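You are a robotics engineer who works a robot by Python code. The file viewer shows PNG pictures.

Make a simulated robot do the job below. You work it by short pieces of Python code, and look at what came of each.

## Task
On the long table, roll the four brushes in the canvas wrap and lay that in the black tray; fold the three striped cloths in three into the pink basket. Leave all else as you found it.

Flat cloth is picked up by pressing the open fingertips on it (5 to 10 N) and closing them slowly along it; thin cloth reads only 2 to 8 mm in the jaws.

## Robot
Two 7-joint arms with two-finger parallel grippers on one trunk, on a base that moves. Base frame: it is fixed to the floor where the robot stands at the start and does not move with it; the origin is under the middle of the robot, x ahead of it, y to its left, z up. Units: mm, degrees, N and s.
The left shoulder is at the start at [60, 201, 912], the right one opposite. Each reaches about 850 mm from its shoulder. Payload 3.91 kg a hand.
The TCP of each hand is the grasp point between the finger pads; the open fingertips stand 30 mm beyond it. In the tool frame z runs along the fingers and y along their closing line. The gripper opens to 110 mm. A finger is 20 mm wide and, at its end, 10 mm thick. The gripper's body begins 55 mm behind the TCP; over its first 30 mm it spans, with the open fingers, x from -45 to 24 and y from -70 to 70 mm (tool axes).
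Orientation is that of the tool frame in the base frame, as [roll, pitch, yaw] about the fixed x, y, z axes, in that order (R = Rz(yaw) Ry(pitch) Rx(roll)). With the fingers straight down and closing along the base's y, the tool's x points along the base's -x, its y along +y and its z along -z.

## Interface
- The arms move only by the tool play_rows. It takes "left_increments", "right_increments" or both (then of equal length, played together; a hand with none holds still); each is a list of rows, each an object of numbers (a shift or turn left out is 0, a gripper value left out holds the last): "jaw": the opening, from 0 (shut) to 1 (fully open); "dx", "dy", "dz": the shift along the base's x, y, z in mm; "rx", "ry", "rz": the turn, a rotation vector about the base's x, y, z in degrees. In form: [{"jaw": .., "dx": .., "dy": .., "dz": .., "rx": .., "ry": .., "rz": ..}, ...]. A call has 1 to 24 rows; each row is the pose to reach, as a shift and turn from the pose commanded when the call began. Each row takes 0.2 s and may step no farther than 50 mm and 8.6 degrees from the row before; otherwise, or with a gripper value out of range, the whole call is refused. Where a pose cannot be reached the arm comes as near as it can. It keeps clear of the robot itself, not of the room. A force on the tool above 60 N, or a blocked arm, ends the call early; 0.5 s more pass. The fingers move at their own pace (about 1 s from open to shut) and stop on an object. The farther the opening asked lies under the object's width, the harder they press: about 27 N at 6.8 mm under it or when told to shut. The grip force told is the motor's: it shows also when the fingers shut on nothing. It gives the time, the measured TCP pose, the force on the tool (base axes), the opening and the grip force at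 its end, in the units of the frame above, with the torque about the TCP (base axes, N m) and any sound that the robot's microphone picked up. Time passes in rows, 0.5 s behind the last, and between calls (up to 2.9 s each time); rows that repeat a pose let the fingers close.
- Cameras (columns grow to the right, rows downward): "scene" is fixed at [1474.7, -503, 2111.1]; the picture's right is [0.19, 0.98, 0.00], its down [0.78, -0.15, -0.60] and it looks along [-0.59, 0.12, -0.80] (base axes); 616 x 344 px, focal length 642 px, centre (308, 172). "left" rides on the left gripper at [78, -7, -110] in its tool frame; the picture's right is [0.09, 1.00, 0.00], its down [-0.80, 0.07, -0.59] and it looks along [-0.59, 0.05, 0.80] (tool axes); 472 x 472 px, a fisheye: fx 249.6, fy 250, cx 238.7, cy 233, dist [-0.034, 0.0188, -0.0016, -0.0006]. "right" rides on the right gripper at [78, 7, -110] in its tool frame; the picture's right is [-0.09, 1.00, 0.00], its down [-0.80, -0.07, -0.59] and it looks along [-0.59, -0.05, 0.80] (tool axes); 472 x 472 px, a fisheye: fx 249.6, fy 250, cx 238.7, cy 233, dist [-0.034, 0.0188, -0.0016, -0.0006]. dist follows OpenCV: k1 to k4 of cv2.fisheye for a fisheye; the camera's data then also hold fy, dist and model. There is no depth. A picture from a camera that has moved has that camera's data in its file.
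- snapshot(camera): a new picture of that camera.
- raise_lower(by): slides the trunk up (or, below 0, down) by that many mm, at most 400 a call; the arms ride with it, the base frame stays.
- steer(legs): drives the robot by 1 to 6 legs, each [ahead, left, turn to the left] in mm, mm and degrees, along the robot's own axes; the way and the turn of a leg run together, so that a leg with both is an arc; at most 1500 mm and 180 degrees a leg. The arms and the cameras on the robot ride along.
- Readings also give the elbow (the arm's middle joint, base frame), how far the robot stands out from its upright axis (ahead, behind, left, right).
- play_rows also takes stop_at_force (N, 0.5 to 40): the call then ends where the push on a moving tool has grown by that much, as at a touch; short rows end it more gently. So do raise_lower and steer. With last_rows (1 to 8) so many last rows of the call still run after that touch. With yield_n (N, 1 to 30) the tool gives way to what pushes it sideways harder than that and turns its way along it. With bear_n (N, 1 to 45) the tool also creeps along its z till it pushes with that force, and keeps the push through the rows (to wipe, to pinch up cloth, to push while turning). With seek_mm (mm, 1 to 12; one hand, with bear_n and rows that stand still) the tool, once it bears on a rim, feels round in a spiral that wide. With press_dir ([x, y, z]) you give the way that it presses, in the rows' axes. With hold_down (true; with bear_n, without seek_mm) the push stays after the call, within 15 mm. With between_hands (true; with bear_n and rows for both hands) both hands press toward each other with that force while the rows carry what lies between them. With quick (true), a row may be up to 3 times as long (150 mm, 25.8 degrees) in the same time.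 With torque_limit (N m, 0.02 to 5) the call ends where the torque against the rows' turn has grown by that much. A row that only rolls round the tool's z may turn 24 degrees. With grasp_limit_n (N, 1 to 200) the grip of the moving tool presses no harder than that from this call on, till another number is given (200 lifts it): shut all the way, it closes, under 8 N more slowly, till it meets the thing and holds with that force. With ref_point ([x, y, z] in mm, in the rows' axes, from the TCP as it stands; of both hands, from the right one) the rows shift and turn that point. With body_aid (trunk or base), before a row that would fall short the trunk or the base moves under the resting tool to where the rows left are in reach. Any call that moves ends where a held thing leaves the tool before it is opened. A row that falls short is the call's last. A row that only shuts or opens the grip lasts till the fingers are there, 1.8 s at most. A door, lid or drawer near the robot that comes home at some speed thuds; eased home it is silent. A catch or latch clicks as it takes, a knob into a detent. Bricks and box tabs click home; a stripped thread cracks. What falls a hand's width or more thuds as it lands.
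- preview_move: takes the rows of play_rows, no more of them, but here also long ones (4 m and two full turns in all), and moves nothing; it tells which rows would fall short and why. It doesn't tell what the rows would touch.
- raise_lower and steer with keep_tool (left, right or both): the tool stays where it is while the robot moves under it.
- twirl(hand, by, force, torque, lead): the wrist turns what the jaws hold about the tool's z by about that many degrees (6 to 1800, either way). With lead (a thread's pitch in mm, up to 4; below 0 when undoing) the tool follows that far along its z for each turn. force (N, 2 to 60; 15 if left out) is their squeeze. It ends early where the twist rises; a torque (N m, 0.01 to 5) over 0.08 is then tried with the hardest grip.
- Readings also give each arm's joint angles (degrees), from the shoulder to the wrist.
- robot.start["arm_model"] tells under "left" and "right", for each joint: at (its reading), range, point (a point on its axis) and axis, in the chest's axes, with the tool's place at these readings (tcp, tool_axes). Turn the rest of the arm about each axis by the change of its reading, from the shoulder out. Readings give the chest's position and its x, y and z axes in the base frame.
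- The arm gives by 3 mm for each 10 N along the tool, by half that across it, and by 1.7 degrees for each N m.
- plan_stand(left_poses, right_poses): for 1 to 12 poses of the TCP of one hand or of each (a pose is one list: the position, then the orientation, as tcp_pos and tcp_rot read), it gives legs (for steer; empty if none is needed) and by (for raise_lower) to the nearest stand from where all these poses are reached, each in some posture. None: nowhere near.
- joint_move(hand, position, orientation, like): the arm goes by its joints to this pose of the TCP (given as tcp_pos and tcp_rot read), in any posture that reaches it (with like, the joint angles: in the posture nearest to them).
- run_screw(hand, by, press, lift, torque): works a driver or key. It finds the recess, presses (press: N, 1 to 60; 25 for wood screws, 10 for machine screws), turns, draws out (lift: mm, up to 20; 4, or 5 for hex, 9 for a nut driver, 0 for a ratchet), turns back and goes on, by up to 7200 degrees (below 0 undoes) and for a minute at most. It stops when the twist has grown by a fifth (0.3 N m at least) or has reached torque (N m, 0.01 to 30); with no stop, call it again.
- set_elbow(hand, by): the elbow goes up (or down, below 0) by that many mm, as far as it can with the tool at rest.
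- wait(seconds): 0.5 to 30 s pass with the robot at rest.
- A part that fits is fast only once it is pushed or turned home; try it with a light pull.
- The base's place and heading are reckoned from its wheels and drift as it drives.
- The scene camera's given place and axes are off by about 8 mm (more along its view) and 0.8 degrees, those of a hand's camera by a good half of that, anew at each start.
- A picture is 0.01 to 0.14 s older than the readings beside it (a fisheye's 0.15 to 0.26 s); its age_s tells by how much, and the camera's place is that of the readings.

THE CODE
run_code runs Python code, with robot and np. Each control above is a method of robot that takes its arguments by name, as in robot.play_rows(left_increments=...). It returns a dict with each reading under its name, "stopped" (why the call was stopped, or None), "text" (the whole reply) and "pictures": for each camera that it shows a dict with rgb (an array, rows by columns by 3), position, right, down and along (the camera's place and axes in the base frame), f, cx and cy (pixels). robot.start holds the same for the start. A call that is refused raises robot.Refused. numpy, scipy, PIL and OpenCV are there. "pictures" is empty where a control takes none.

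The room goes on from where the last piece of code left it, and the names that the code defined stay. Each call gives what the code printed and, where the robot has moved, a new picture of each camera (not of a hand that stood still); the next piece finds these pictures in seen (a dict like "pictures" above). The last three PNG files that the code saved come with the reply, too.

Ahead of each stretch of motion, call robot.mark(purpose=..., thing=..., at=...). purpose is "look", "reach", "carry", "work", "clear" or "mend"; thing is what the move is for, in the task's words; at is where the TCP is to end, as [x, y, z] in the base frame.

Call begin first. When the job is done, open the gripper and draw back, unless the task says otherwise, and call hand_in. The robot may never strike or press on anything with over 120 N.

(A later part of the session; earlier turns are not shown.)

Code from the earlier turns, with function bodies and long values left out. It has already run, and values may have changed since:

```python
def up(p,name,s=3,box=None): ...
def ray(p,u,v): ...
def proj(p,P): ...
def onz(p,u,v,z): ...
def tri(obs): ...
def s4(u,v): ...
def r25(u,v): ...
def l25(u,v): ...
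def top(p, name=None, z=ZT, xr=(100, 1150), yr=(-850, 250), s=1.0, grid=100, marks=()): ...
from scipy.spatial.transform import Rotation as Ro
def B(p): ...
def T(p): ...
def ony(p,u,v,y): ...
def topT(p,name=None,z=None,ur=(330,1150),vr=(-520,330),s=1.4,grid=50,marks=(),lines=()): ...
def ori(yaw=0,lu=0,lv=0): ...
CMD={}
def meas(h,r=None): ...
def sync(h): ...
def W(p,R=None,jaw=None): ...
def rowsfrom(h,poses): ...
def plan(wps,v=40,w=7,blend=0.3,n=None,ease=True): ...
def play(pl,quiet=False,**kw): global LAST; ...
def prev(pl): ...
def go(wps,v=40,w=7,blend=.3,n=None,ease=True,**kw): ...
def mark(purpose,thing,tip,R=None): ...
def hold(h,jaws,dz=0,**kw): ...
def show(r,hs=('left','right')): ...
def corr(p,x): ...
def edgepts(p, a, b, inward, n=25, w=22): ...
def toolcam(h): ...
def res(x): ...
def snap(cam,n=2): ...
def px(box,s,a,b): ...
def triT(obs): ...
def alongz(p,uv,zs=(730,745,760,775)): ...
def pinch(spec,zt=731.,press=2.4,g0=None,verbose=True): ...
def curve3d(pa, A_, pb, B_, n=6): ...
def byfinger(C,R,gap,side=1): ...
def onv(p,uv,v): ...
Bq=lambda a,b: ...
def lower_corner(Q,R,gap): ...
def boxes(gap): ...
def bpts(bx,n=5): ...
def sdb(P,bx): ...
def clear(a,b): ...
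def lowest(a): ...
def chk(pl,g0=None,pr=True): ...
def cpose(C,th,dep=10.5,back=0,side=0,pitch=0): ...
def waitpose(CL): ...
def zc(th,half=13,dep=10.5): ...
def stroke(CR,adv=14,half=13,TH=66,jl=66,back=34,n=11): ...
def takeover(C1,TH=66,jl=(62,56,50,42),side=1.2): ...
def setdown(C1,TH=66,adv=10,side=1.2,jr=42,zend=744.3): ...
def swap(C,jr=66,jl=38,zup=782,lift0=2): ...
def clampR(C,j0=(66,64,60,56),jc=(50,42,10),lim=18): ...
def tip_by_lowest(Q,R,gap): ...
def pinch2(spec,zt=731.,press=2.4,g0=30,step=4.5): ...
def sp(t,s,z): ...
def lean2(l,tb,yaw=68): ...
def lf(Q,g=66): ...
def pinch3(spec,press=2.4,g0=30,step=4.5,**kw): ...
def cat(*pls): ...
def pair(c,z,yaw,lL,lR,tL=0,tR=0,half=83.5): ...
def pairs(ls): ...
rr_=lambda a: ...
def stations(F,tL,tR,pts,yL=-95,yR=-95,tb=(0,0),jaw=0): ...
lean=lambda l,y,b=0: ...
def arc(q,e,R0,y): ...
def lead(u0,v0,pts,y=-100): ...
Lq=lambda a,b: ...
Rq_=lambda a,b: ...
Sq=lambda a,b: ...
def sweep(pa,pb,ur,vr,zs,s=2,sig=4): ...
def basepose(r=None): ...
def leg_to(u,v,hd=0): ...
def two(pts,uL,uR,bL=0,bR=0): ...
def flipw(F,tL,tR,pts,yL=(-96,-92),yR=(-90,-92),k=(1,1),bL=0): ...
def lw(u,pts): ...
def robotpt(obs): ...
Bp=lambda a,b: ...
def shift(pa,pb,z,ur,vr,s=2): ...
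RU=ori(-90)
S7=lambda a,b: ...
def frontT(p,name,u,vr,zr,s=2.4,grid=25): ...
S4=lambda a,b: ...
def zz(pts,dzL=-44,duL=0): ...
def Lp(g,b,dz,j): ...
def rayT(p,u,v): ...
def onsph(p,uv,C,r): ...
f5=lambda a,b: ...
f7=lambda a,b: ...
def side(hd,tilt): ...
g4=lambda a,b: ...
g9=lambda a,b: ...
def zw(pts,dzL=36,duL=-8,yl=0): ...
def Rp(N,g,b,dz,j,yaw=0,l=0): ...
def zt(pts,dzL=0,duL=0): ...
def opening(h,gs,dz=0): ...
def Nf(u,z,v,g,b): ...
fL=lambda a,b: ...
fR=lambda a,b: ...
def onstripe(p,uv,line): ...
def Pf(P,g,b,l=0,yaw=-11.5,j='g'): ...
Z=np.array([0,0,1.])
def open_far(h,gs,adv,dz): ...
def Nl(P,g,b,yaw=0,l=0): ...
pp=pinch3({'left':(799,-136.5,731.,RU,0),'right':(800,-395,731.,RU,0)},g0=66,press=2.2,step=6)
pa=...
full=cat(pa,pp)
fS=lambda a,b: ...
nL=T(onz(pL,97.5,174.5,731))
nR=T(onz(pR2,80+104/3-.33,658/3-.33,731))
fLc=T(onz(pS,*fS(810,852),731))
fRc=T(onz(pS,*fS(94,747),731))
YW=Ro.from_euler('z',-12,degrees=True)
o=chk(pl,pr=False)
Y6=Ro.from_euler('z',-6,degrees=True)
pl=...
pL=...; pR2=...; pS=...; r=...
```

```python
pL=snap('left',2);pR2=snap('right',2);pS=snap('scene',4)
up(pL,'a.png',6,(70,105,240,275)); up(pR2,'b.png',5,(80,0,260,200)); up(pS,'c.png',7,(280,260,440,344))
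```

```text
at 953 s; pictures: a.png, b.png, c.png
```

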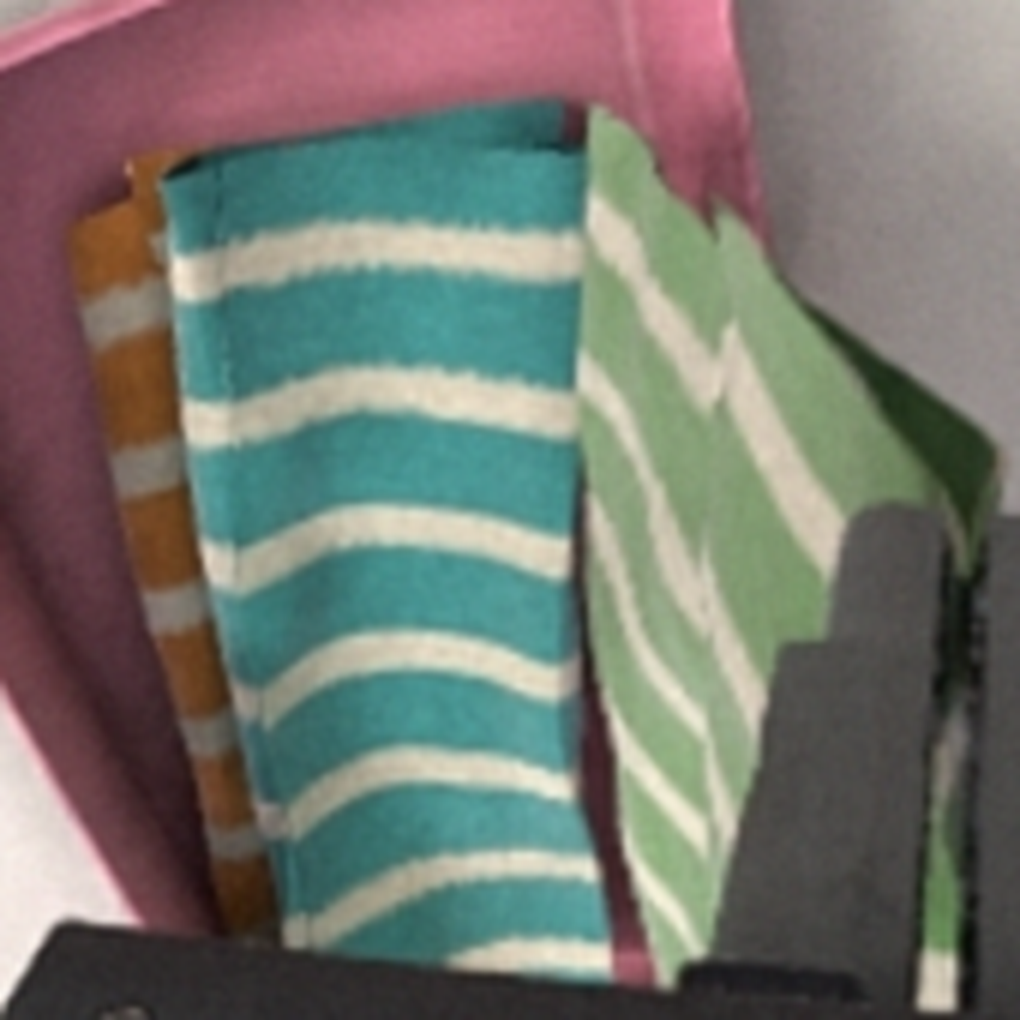

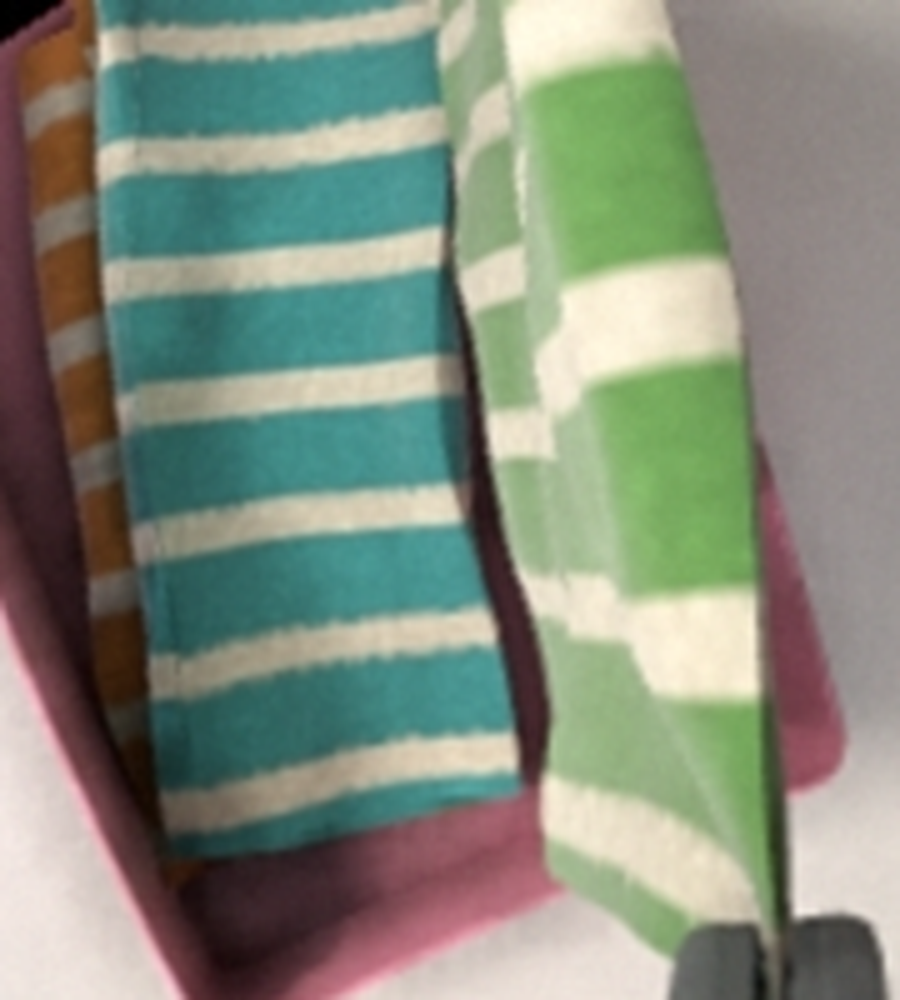

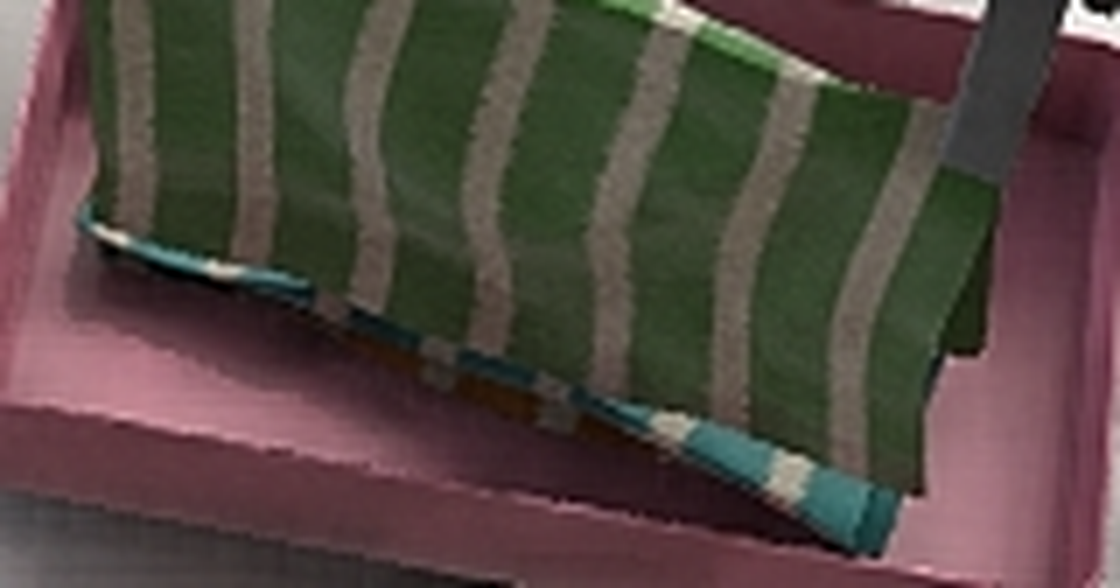

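```python
fL=lambda a,b:(70+a/6-.42,105+b/6-.42); fR=lambda a,b:(80+a/5-.4,b/5-.4); fS=lambda a,b:(280+a/7-.43,260+b/7-.43)
print('BL',triT([(pL,fL(590,102)),(pS,fS(922,494))]))
print('s1',triT([(pL,fL(586,212)),(pS,fS(850,478))]))
print('s2',triT([(pL,fL(580,368)),(pS,fS(733,427))]))
print('s3',triT([(pL,fL(587,505)),(pS,fS(610,395))]))
print('short hem L',triT([(pL,fL(717,198)),(pS,fS(985,355))]))
print('teal far L',triT([(pL,fL(584,152)),(pS,fS(858,548))]),'far R',triT([(pR2,fR(520,792)),(pS,fS(84,222))]))
o,d=rayT(pS,*fS(92,208)); print('BR',[(o+d*(z-o[2])/d[2]).round() for z in (780,790)])
print('teal near R',T(onz(pR2,*fR(168,855),757)).round(),'near L',T(onz(pL,*fL(163,180),757)).round())
```

```text
BL (array([953.3, 204.2, 793.5]), [0.4, 0.4])
s1 (array([949.1, 180.4, 789.2]), [1.6, 1.6])
s2 (array([939. , 143.4, 788.4]), [0.7, 0.7])
s3 (array([932.9, 104.4, 781.8]), [0.2, 0.2])
short hem L (array([948.9, 208.2, 887.5]), [0.8, 0.8])
teal far L (array([958.2, 186.8, 760.3]), [2.6, 2.6]) far R (array([892.8, -76.6, 758.3]), [2.7, 2.7])
BR [array([899., -70., 780.]), array([904., -69., 790.])]
teal near R [790. -49. 757.] near L [861. 213. 757.]
at 953 s; pictures: none, as the robot has not moved
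```

```python
e=np.array([np.cos(np.radians(-12)),np.sin(np.radians(-12)),0])
L0=np.array([934,186,0.]); R0t=np.array([885,-64,0.])
def gz(pts,dzR=2):
    w={'left':[],'right':[]}
    for a,z,bL,bR in pts:
        w['left'].append(W(L0+a*e+z*Z,YW*lean(0,-90,bL))); w['right'].append(W(R0t+a*e+(z+dzR)*Z,YW*lean(-6,-90,bR)))
    return w
pl=plan(gz([(0,960,29,23),(-5,946,28,22),(-92,859,9,5)]),v=15,w=4,blend=.25)
print([round(np.linalg.norm(a[0]-b[0])) for a,b in zip(pl['left'],pl['right'])]); r=prev(pl)
if 'every row' in r['text']:
    mark('work','green striped cloth',pl['right'][-1][0],pl['right'][-1][1])
    r=play(pl)
    pL=snap('left',1);pR2=snap('right',1);pS=snap('scene',3)
    topT(pS,'a.png',z=758,ur=(770,980),vr=(-100,260),s=3,grid=20)
    up(pL,'b.png',4,(130,70,380,280)); up(pR2,'c.png',3,(80,0,400,280))
```

```text
[255, 255, 255, 255, 255, 255, 255, 255, 255, 255, 255, 255, 255]
preview 13 rows: every row is in reach
L tip [843.8 205.8 858.8] lean [-8.8  2. ] F [0.4 0.3 0.4] gap 2.9 g 5.2 j [25, 66, 42, 54, -61, 67, -87]
R tip [795.  -45.1 860.5] lean [-6.3 -4.7] F [-0.2 -0.2 -0.5] gap 2.9 g 3.6 j [-14, 70, 16, 56, -38, 59, 142]
  | stops so far: 1
at 956 s; pictures: scene, right, left, a.png, b.png, c.png
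```

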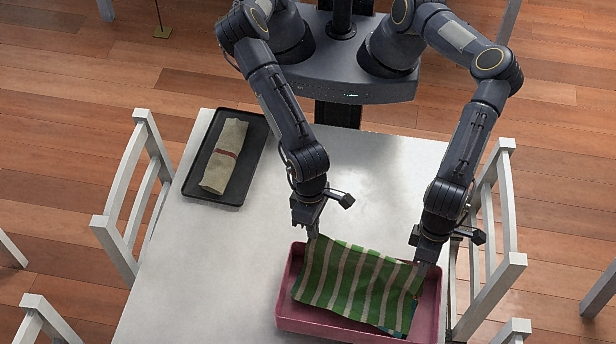

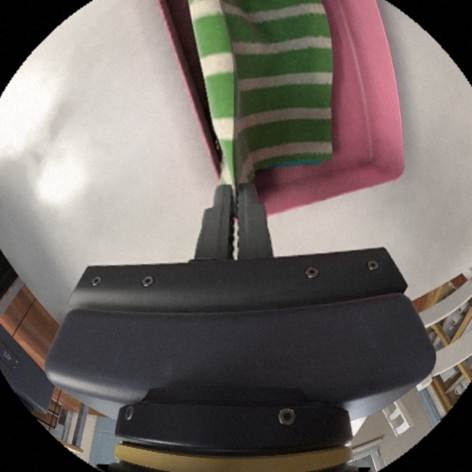

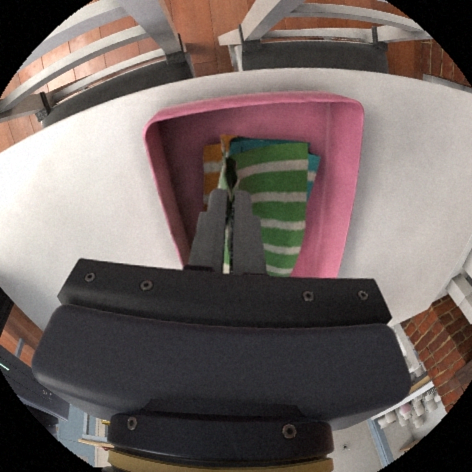

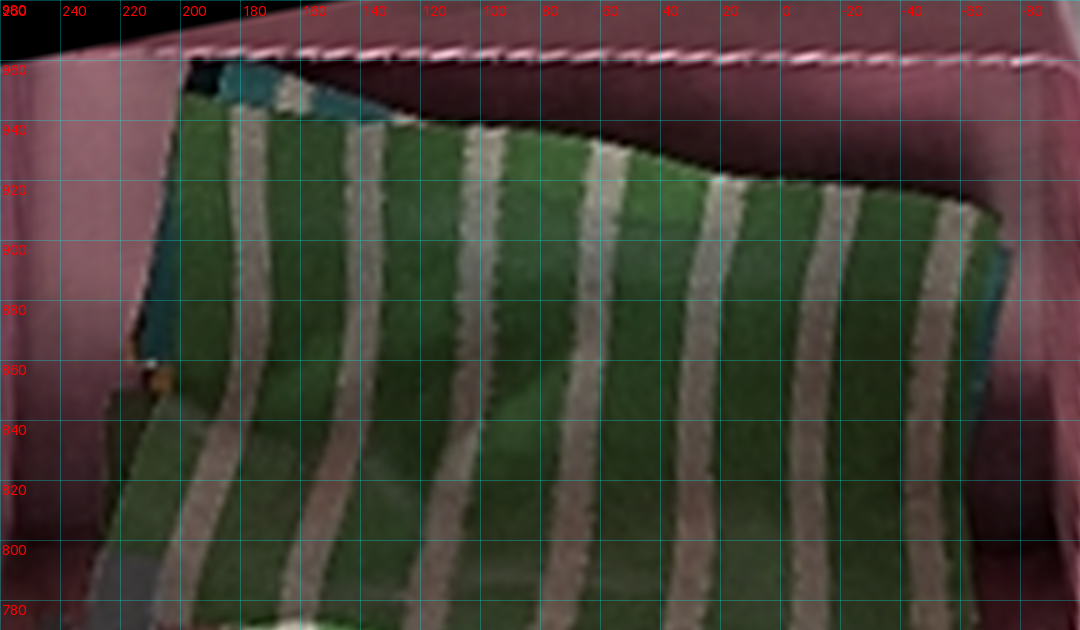

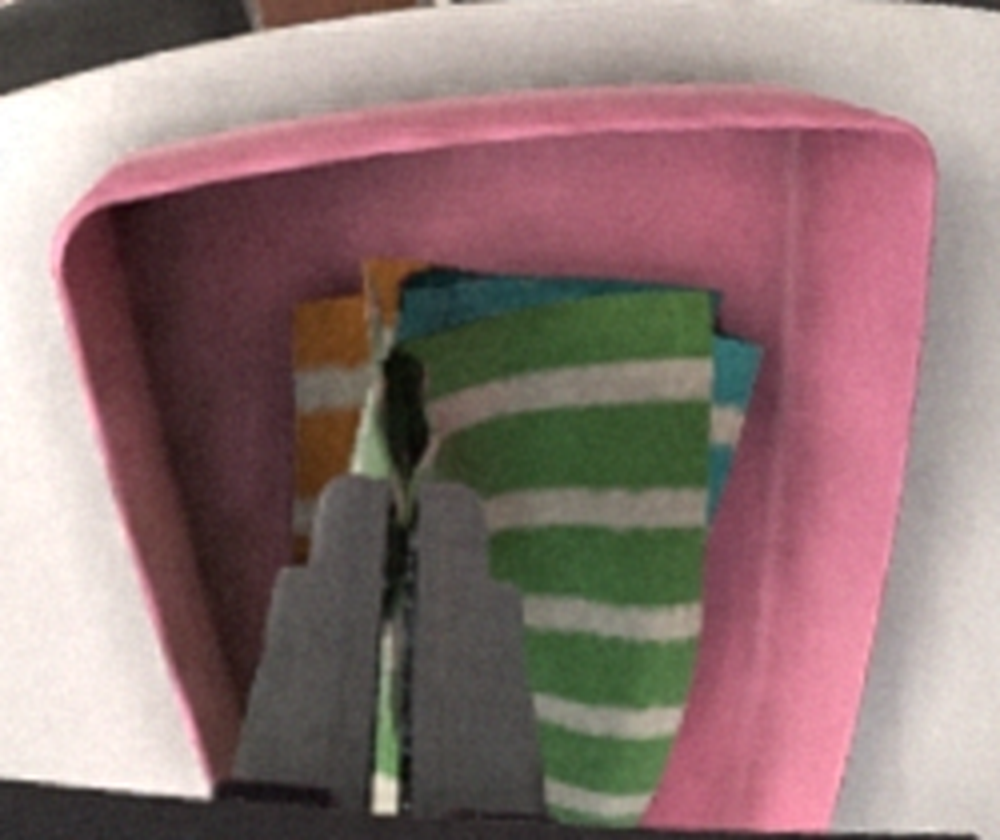

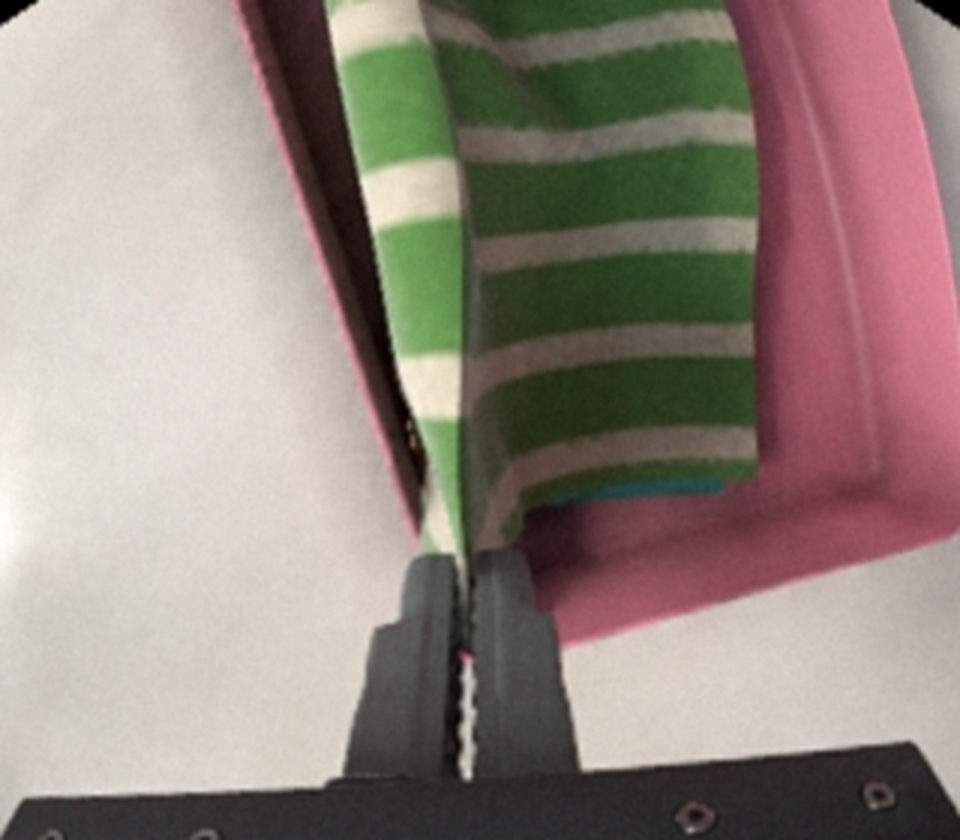

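```python
def gz2(pts):
    w={'left':[],'right':[]}
    for aL,aR,z,bL,bR,lR in pts:
        w['left'].append(W(L0+aL*e+z*Z,YW*lean(0,-90,bL))); w['right'].append(W(R0t+aR*e+z*Z,YW*lean(lR,-90,bR)))
    return w
pl=plan(gz2([(-84,-82,845,9,5,-7),(-64,-60,826,11,7,-8),(-34,-28,800,15,11,-10),(-9,-2,776,18,14,-10)]),v=13,w=4,blend=.3)
print([round(np.linalg.norm(a[0]-b[0])) for a,b in zip(pl['left'],pl['right'])]); r=prev(pl)
if 'every row' in r['text']:
    mark('work','green striped cloth',pl['right'][-1][0],pl['right'][-1][1])
    r=play(pl)
    pL=snap('left',2);pR2=snap('right',2);pS=snap('scene',4)
    topT(pS,'a.png',z=765,ur=(770,980),vr=(-100,260),s=3,grid=20)
    up(pL,'b.png',4,(90,90,340,280)); up(pR2,'c.png',3,(60,0,380,280))
```

```text
[255, 255, 255, 255, 255, 255, 255, 255, 255, 255, 255, 255]
preview 12 rows: every row is in reach
L tip [925.  187.7 776. ] lean [-17.7   3.8] F [0.8 0.1 0.6] gap 2.9 g 4.5 j [19, 83, 41, 31, -62, 57, -96]
R tip [883.9 -64.  775.4] lean [-15.5  -7.1] F [ 0.1 -0.2 -0.3] gap 2.9 g 3.1 j [-10, 86, 14, 36, -39, 50, 131]
  | stops so far: 1
at 959 s; pictures: scene, right, left, a.png, b.png, c.png
```

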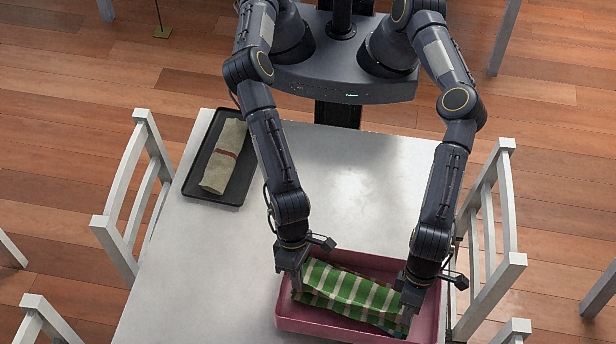

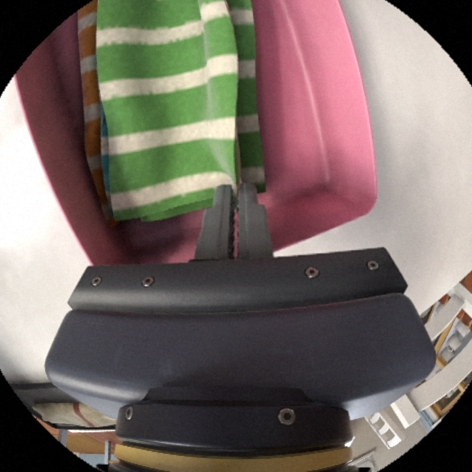

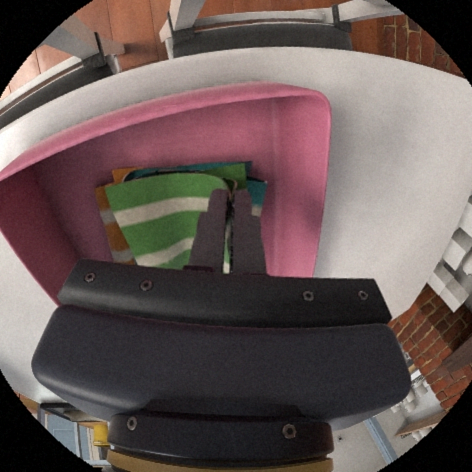

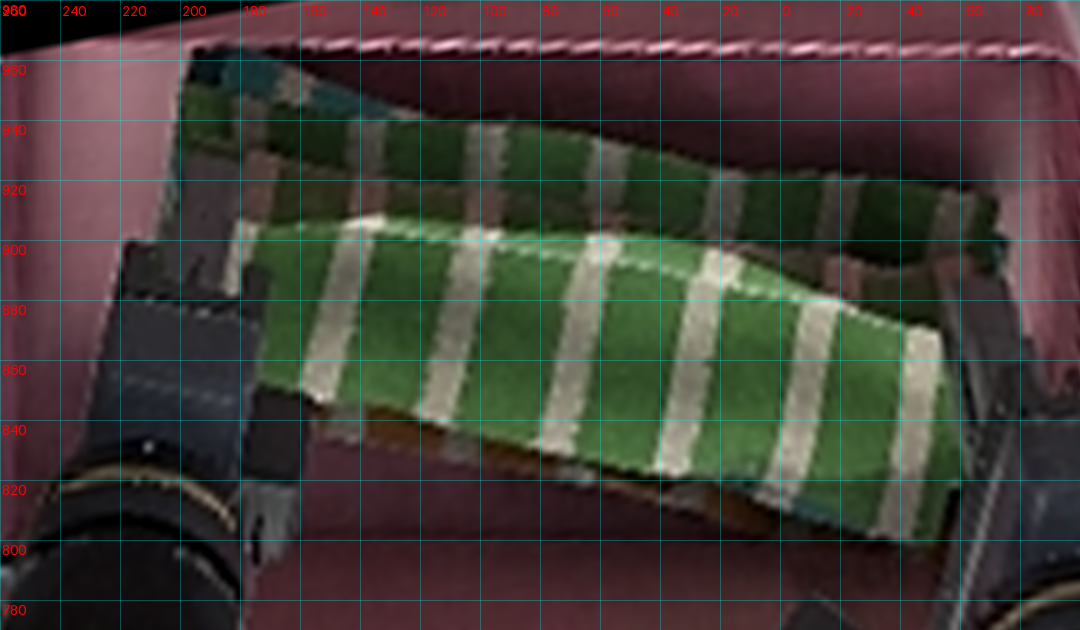

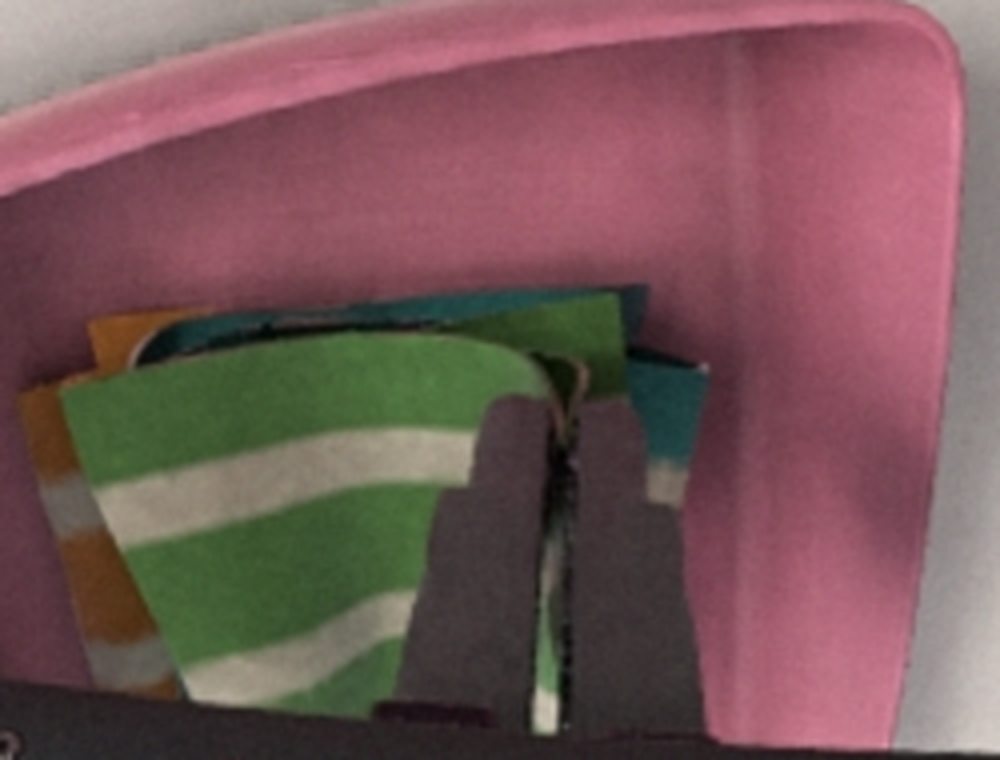

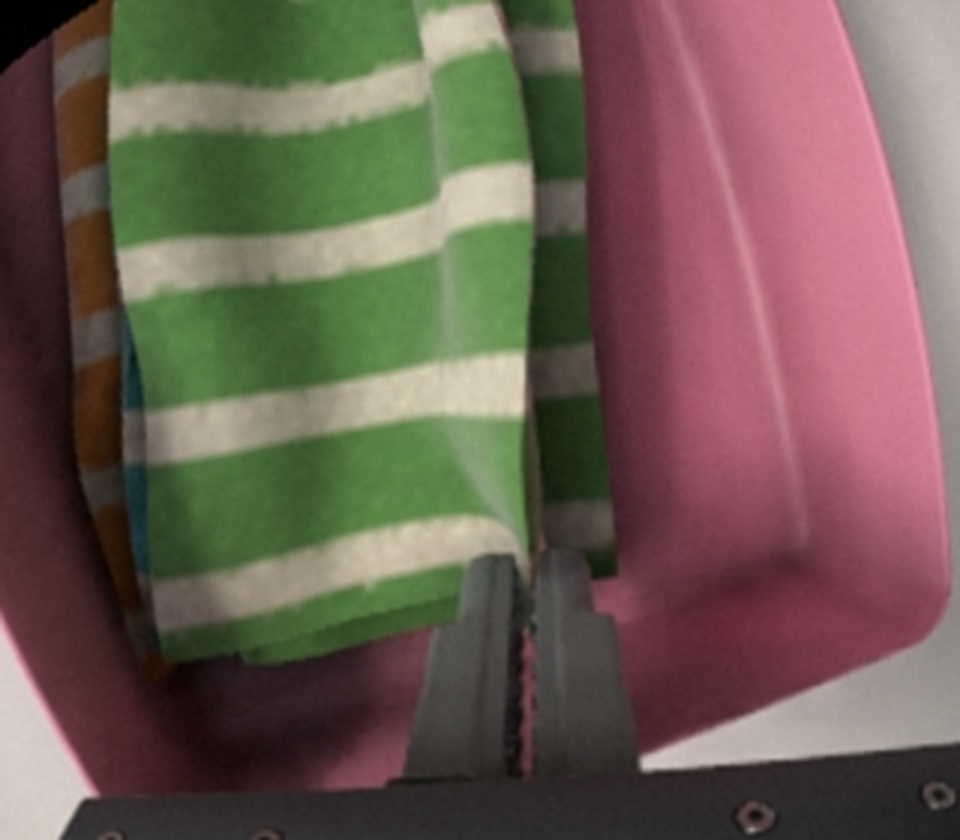

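```python
po={'left':open_far('left',[2.5,15,20,20,20,20,20],[1,1,1,7,13,16,14],[-4,-5,-5,-3,1,7,20]),'right':open_far('right',[2.5,16,26,26,26,26,26],[1,1,1,8,15,19,17],[-4,-5,-5,-3,1,7,20])}
for h in po:
    po[h][0]=(po[h][0][0],po[h][0][1],None); p,R_,g=po[h][-1]
    po[h]+=[(p+np.array([-a,0,z]),R_,g) for a,z in ((5,16),(14,36),(26,54),(34,62))]
r=prev(po)
if 'every row' in r['text']:
    mark('clear','green striped cloth',po['right'][-1][0],po['right'][-1][1])
    r=play(po)
    pL=snap('left',2);pR2=snap('right',2);pS=snap('scene',6)
    topT(pS,'a.png',z=762,ur=(770,990),vr=(-110,270),s=2.8,grid=20)
    up(pL,'b.png',4,(70,70,320,280)); up(pR2,'c.png',3,(40,0,360,280))
```

```text
preview 11 rows: every row is in reach
L tip [912.6 183.9 860. ] lean [-17.6   3.8] F [0.6 0.  0.4] gap 19.8 g 0.2 j [20, 73, 44, 41, -64, 62, -90]
R tip [877.5 -70.5 860.6] lean [-15.8  -7.1] F [ 0.2  0.2 -0.3] gap 25.9 g 0.0 j [-11, 75, 17, 44, -40, 55, 134]
  | stops so far: 1
at 962 s; pictures: scene, right, left, a.png, b.png, c.png
```

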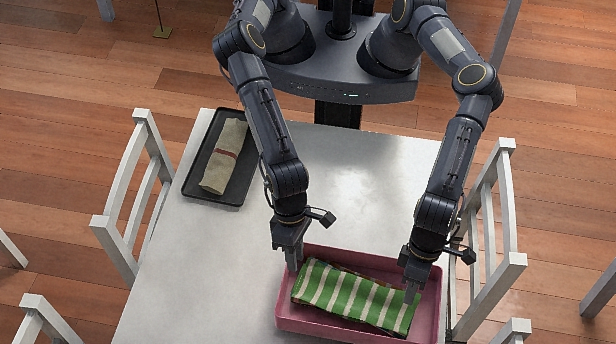

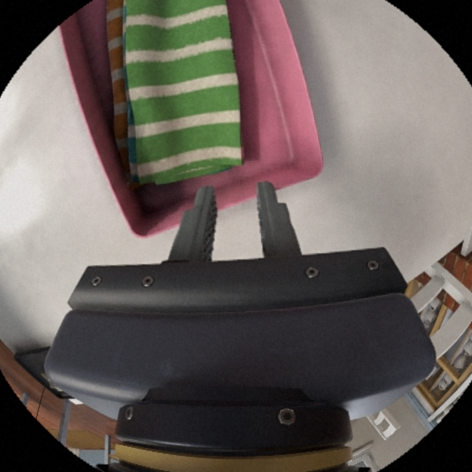

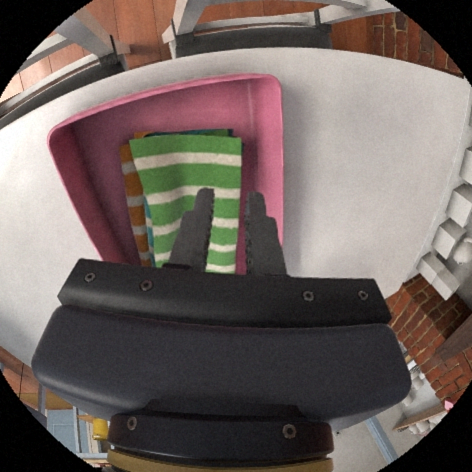

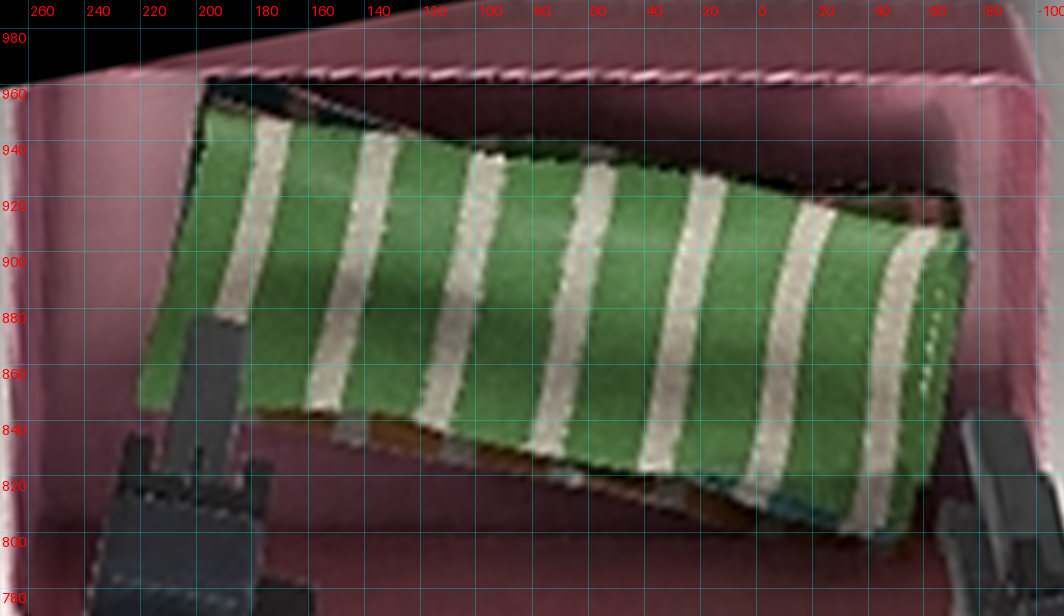

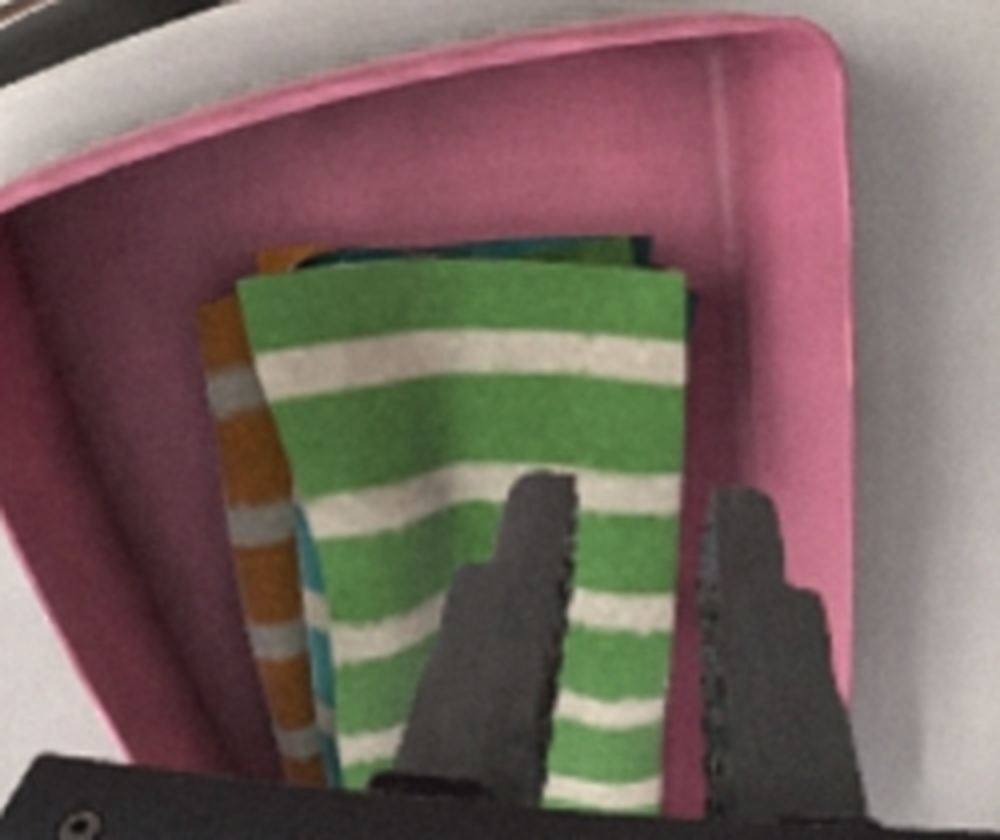

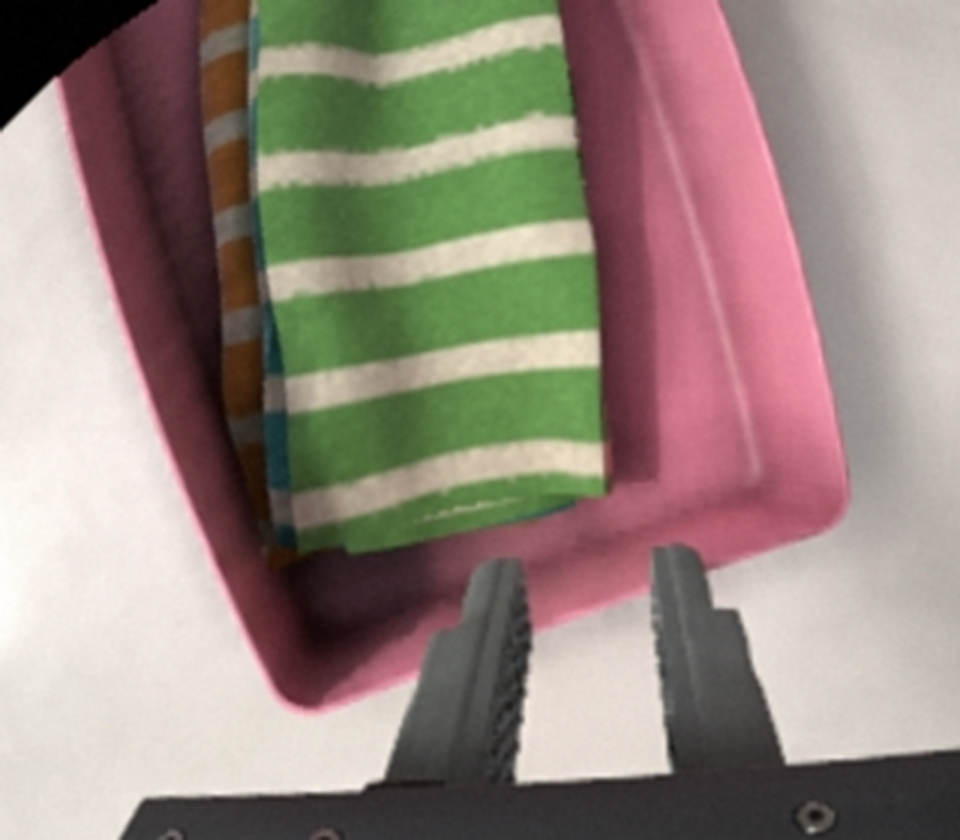

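```python
pl=plan({'left':[W([800,175,915],Y6*lean(0,-90,12),60),W([620,150,950],lean(0,-90,4),105)],'right':[W([780,-105,915],Y6*lean(-5,-90,10),60),W([620,-150,950],lean(0,-90,4),105)]},v=32,w=6,blend=.5)
o=chk(pl,pr=False); print(o.min(0)); r=prev(pl)
if 'every row' in r['text'] and o[:,0].min()>8:
    mark('clear','green striped cloth',(620,-150,950),lean(0,-90,4))
    r=play(pl)
    pL=snap('left',2);pR2=snap('right',2);pS=snap('scene',8)
    up(np.concatenate([robot.start['pictures']['scene']['rgb'],pS['rgb']],0),'a.png',2)
    up(pL,'b.png',2.2); up(pR2,'c.png',2.2)
```

```text
[134.64500223 860.97950964 860.32940035]
preview 12 rows: every row is in reach
L tip [619.7 149.5 950.3] lean [-3.9  0.2] F [0.2 0.3 0.3] gap 105.9 g 0.0 j [36, 31, 49, 108, -51, 61, -52]
R tip [ 620.3 -150.7  950. ] lean [-3.8  0.1] F [-0.2  0.  -0.7] gap 105.0 g 0.1 j [-9, 35, 19, 104, -38, 55, 141]
  | stops so far: 1
at 965 s; pictures: scene, right, left, a.png, b.png, c.png
```

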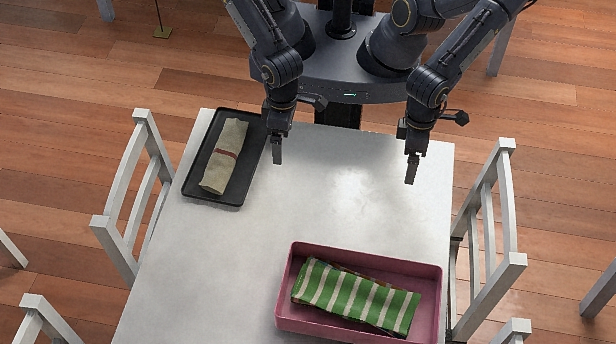

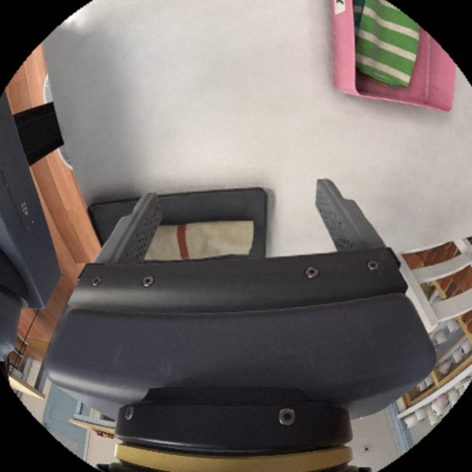

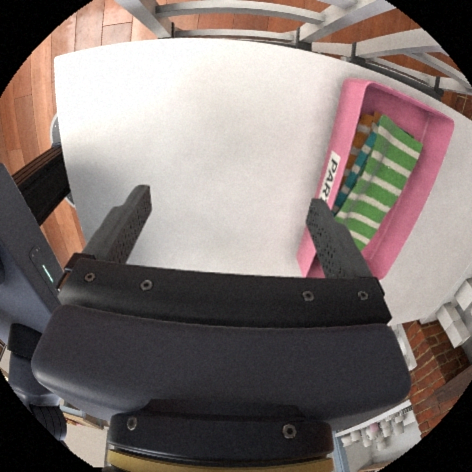

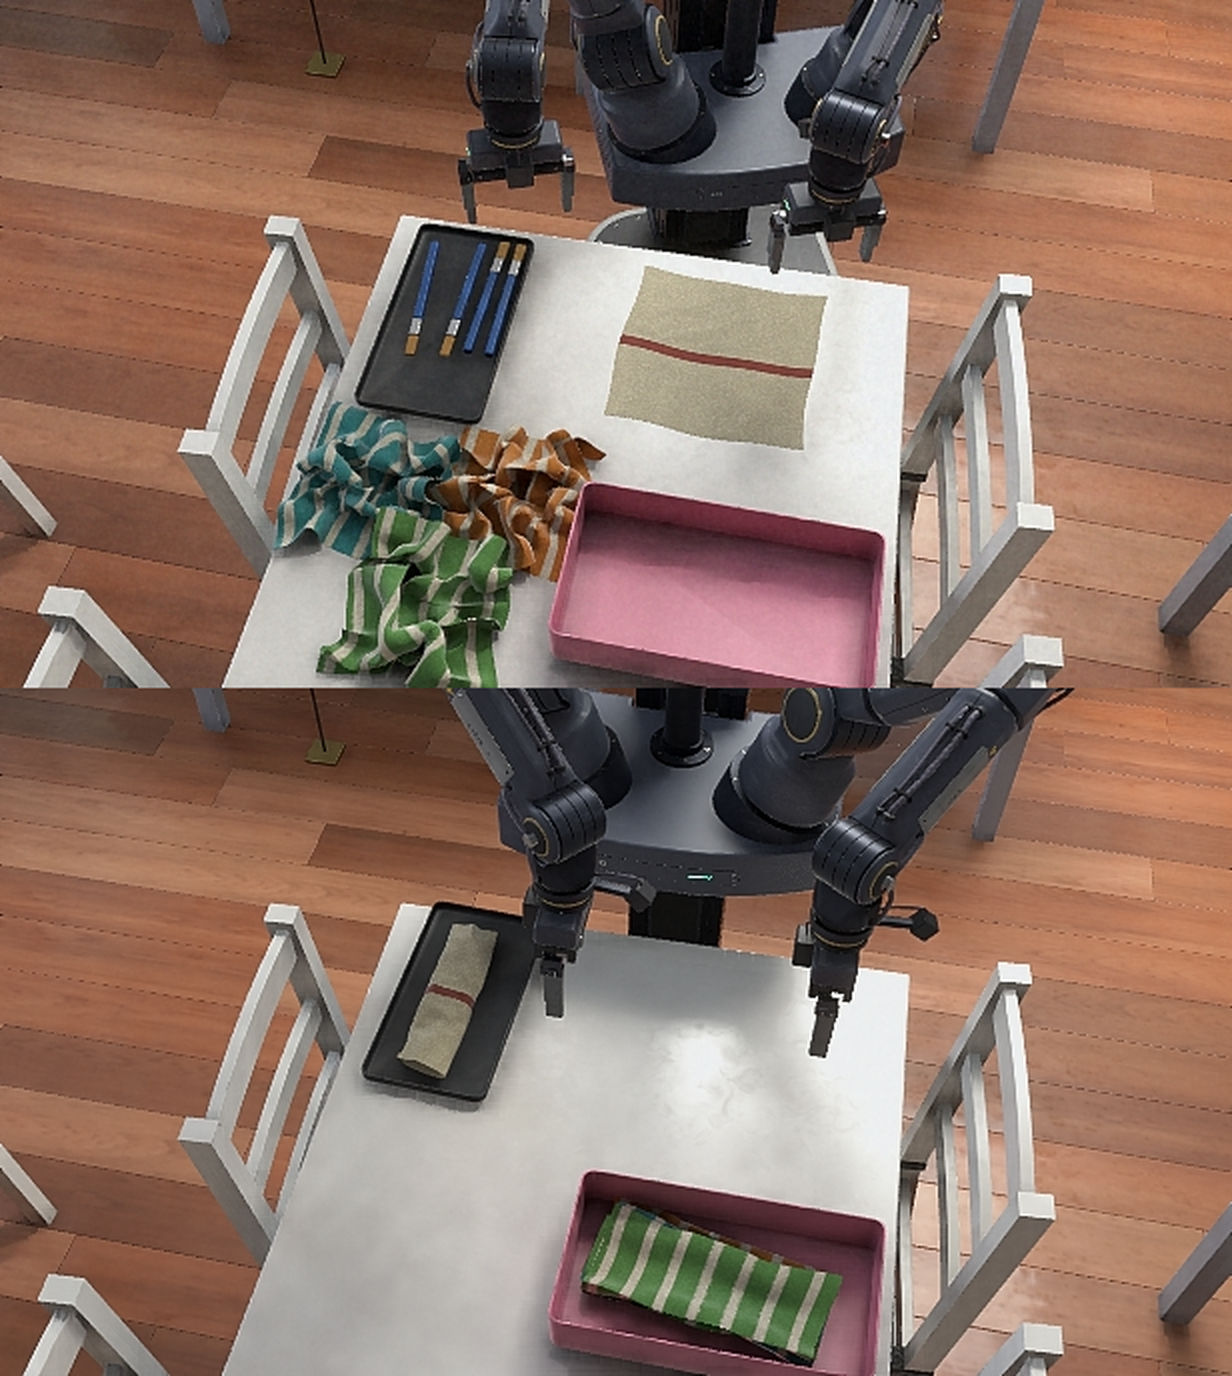

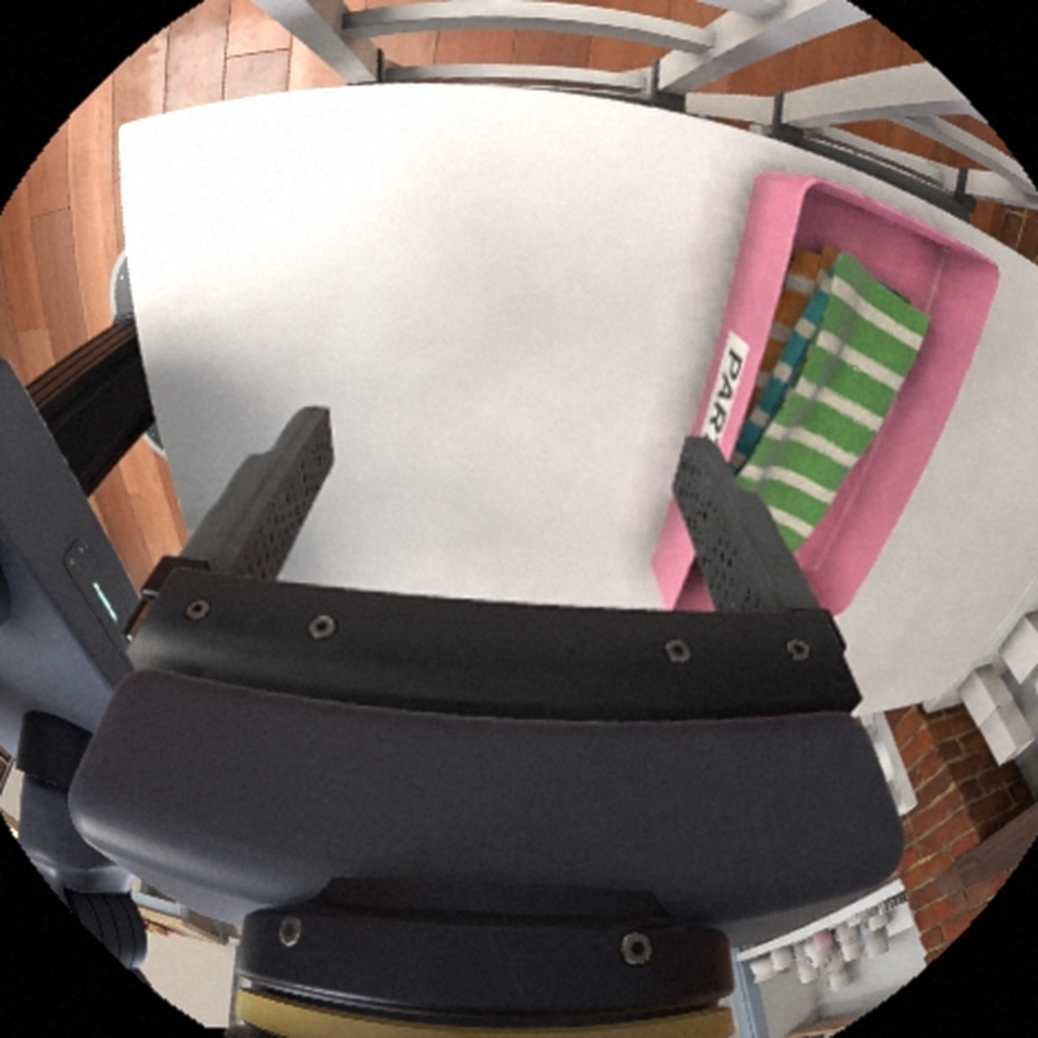

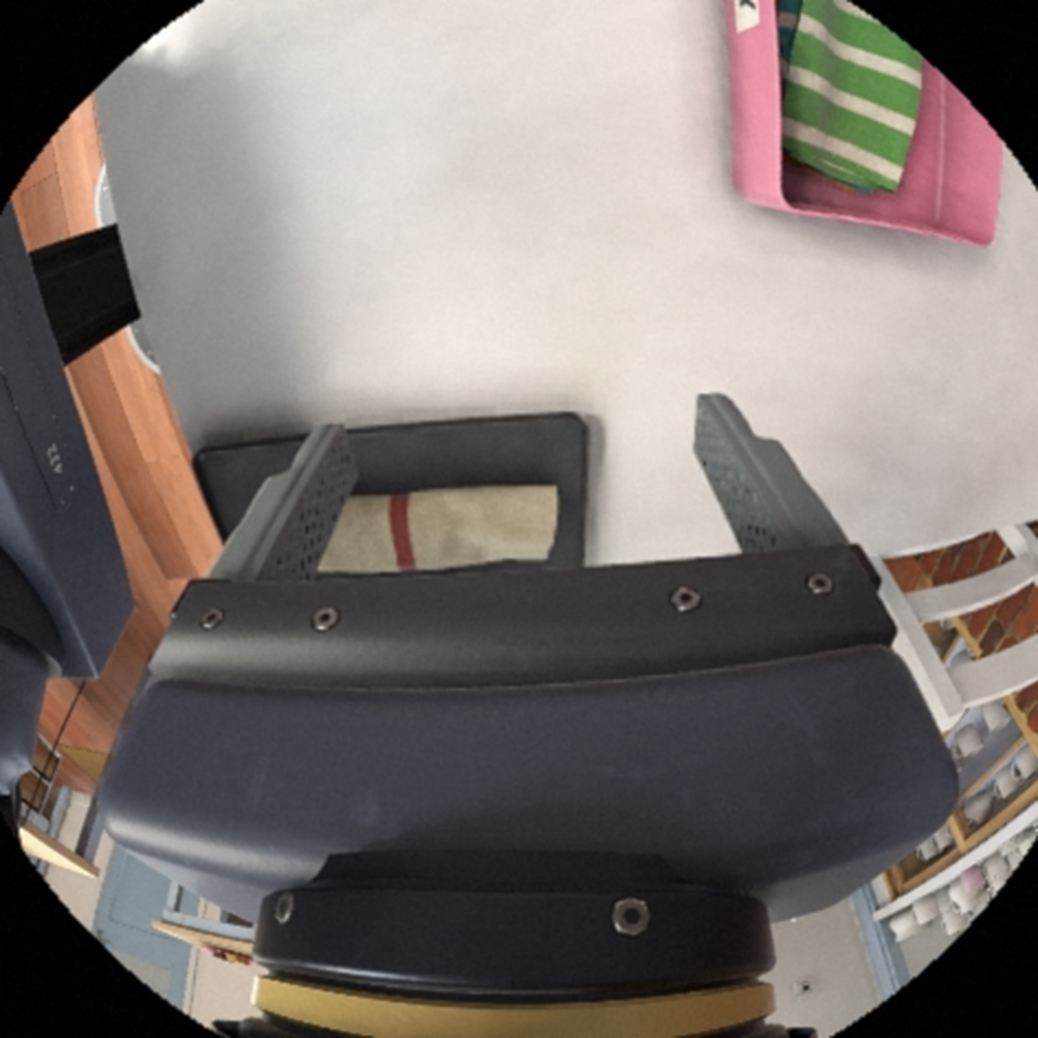

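Request:
hand_in()

```text
Handed in.
```

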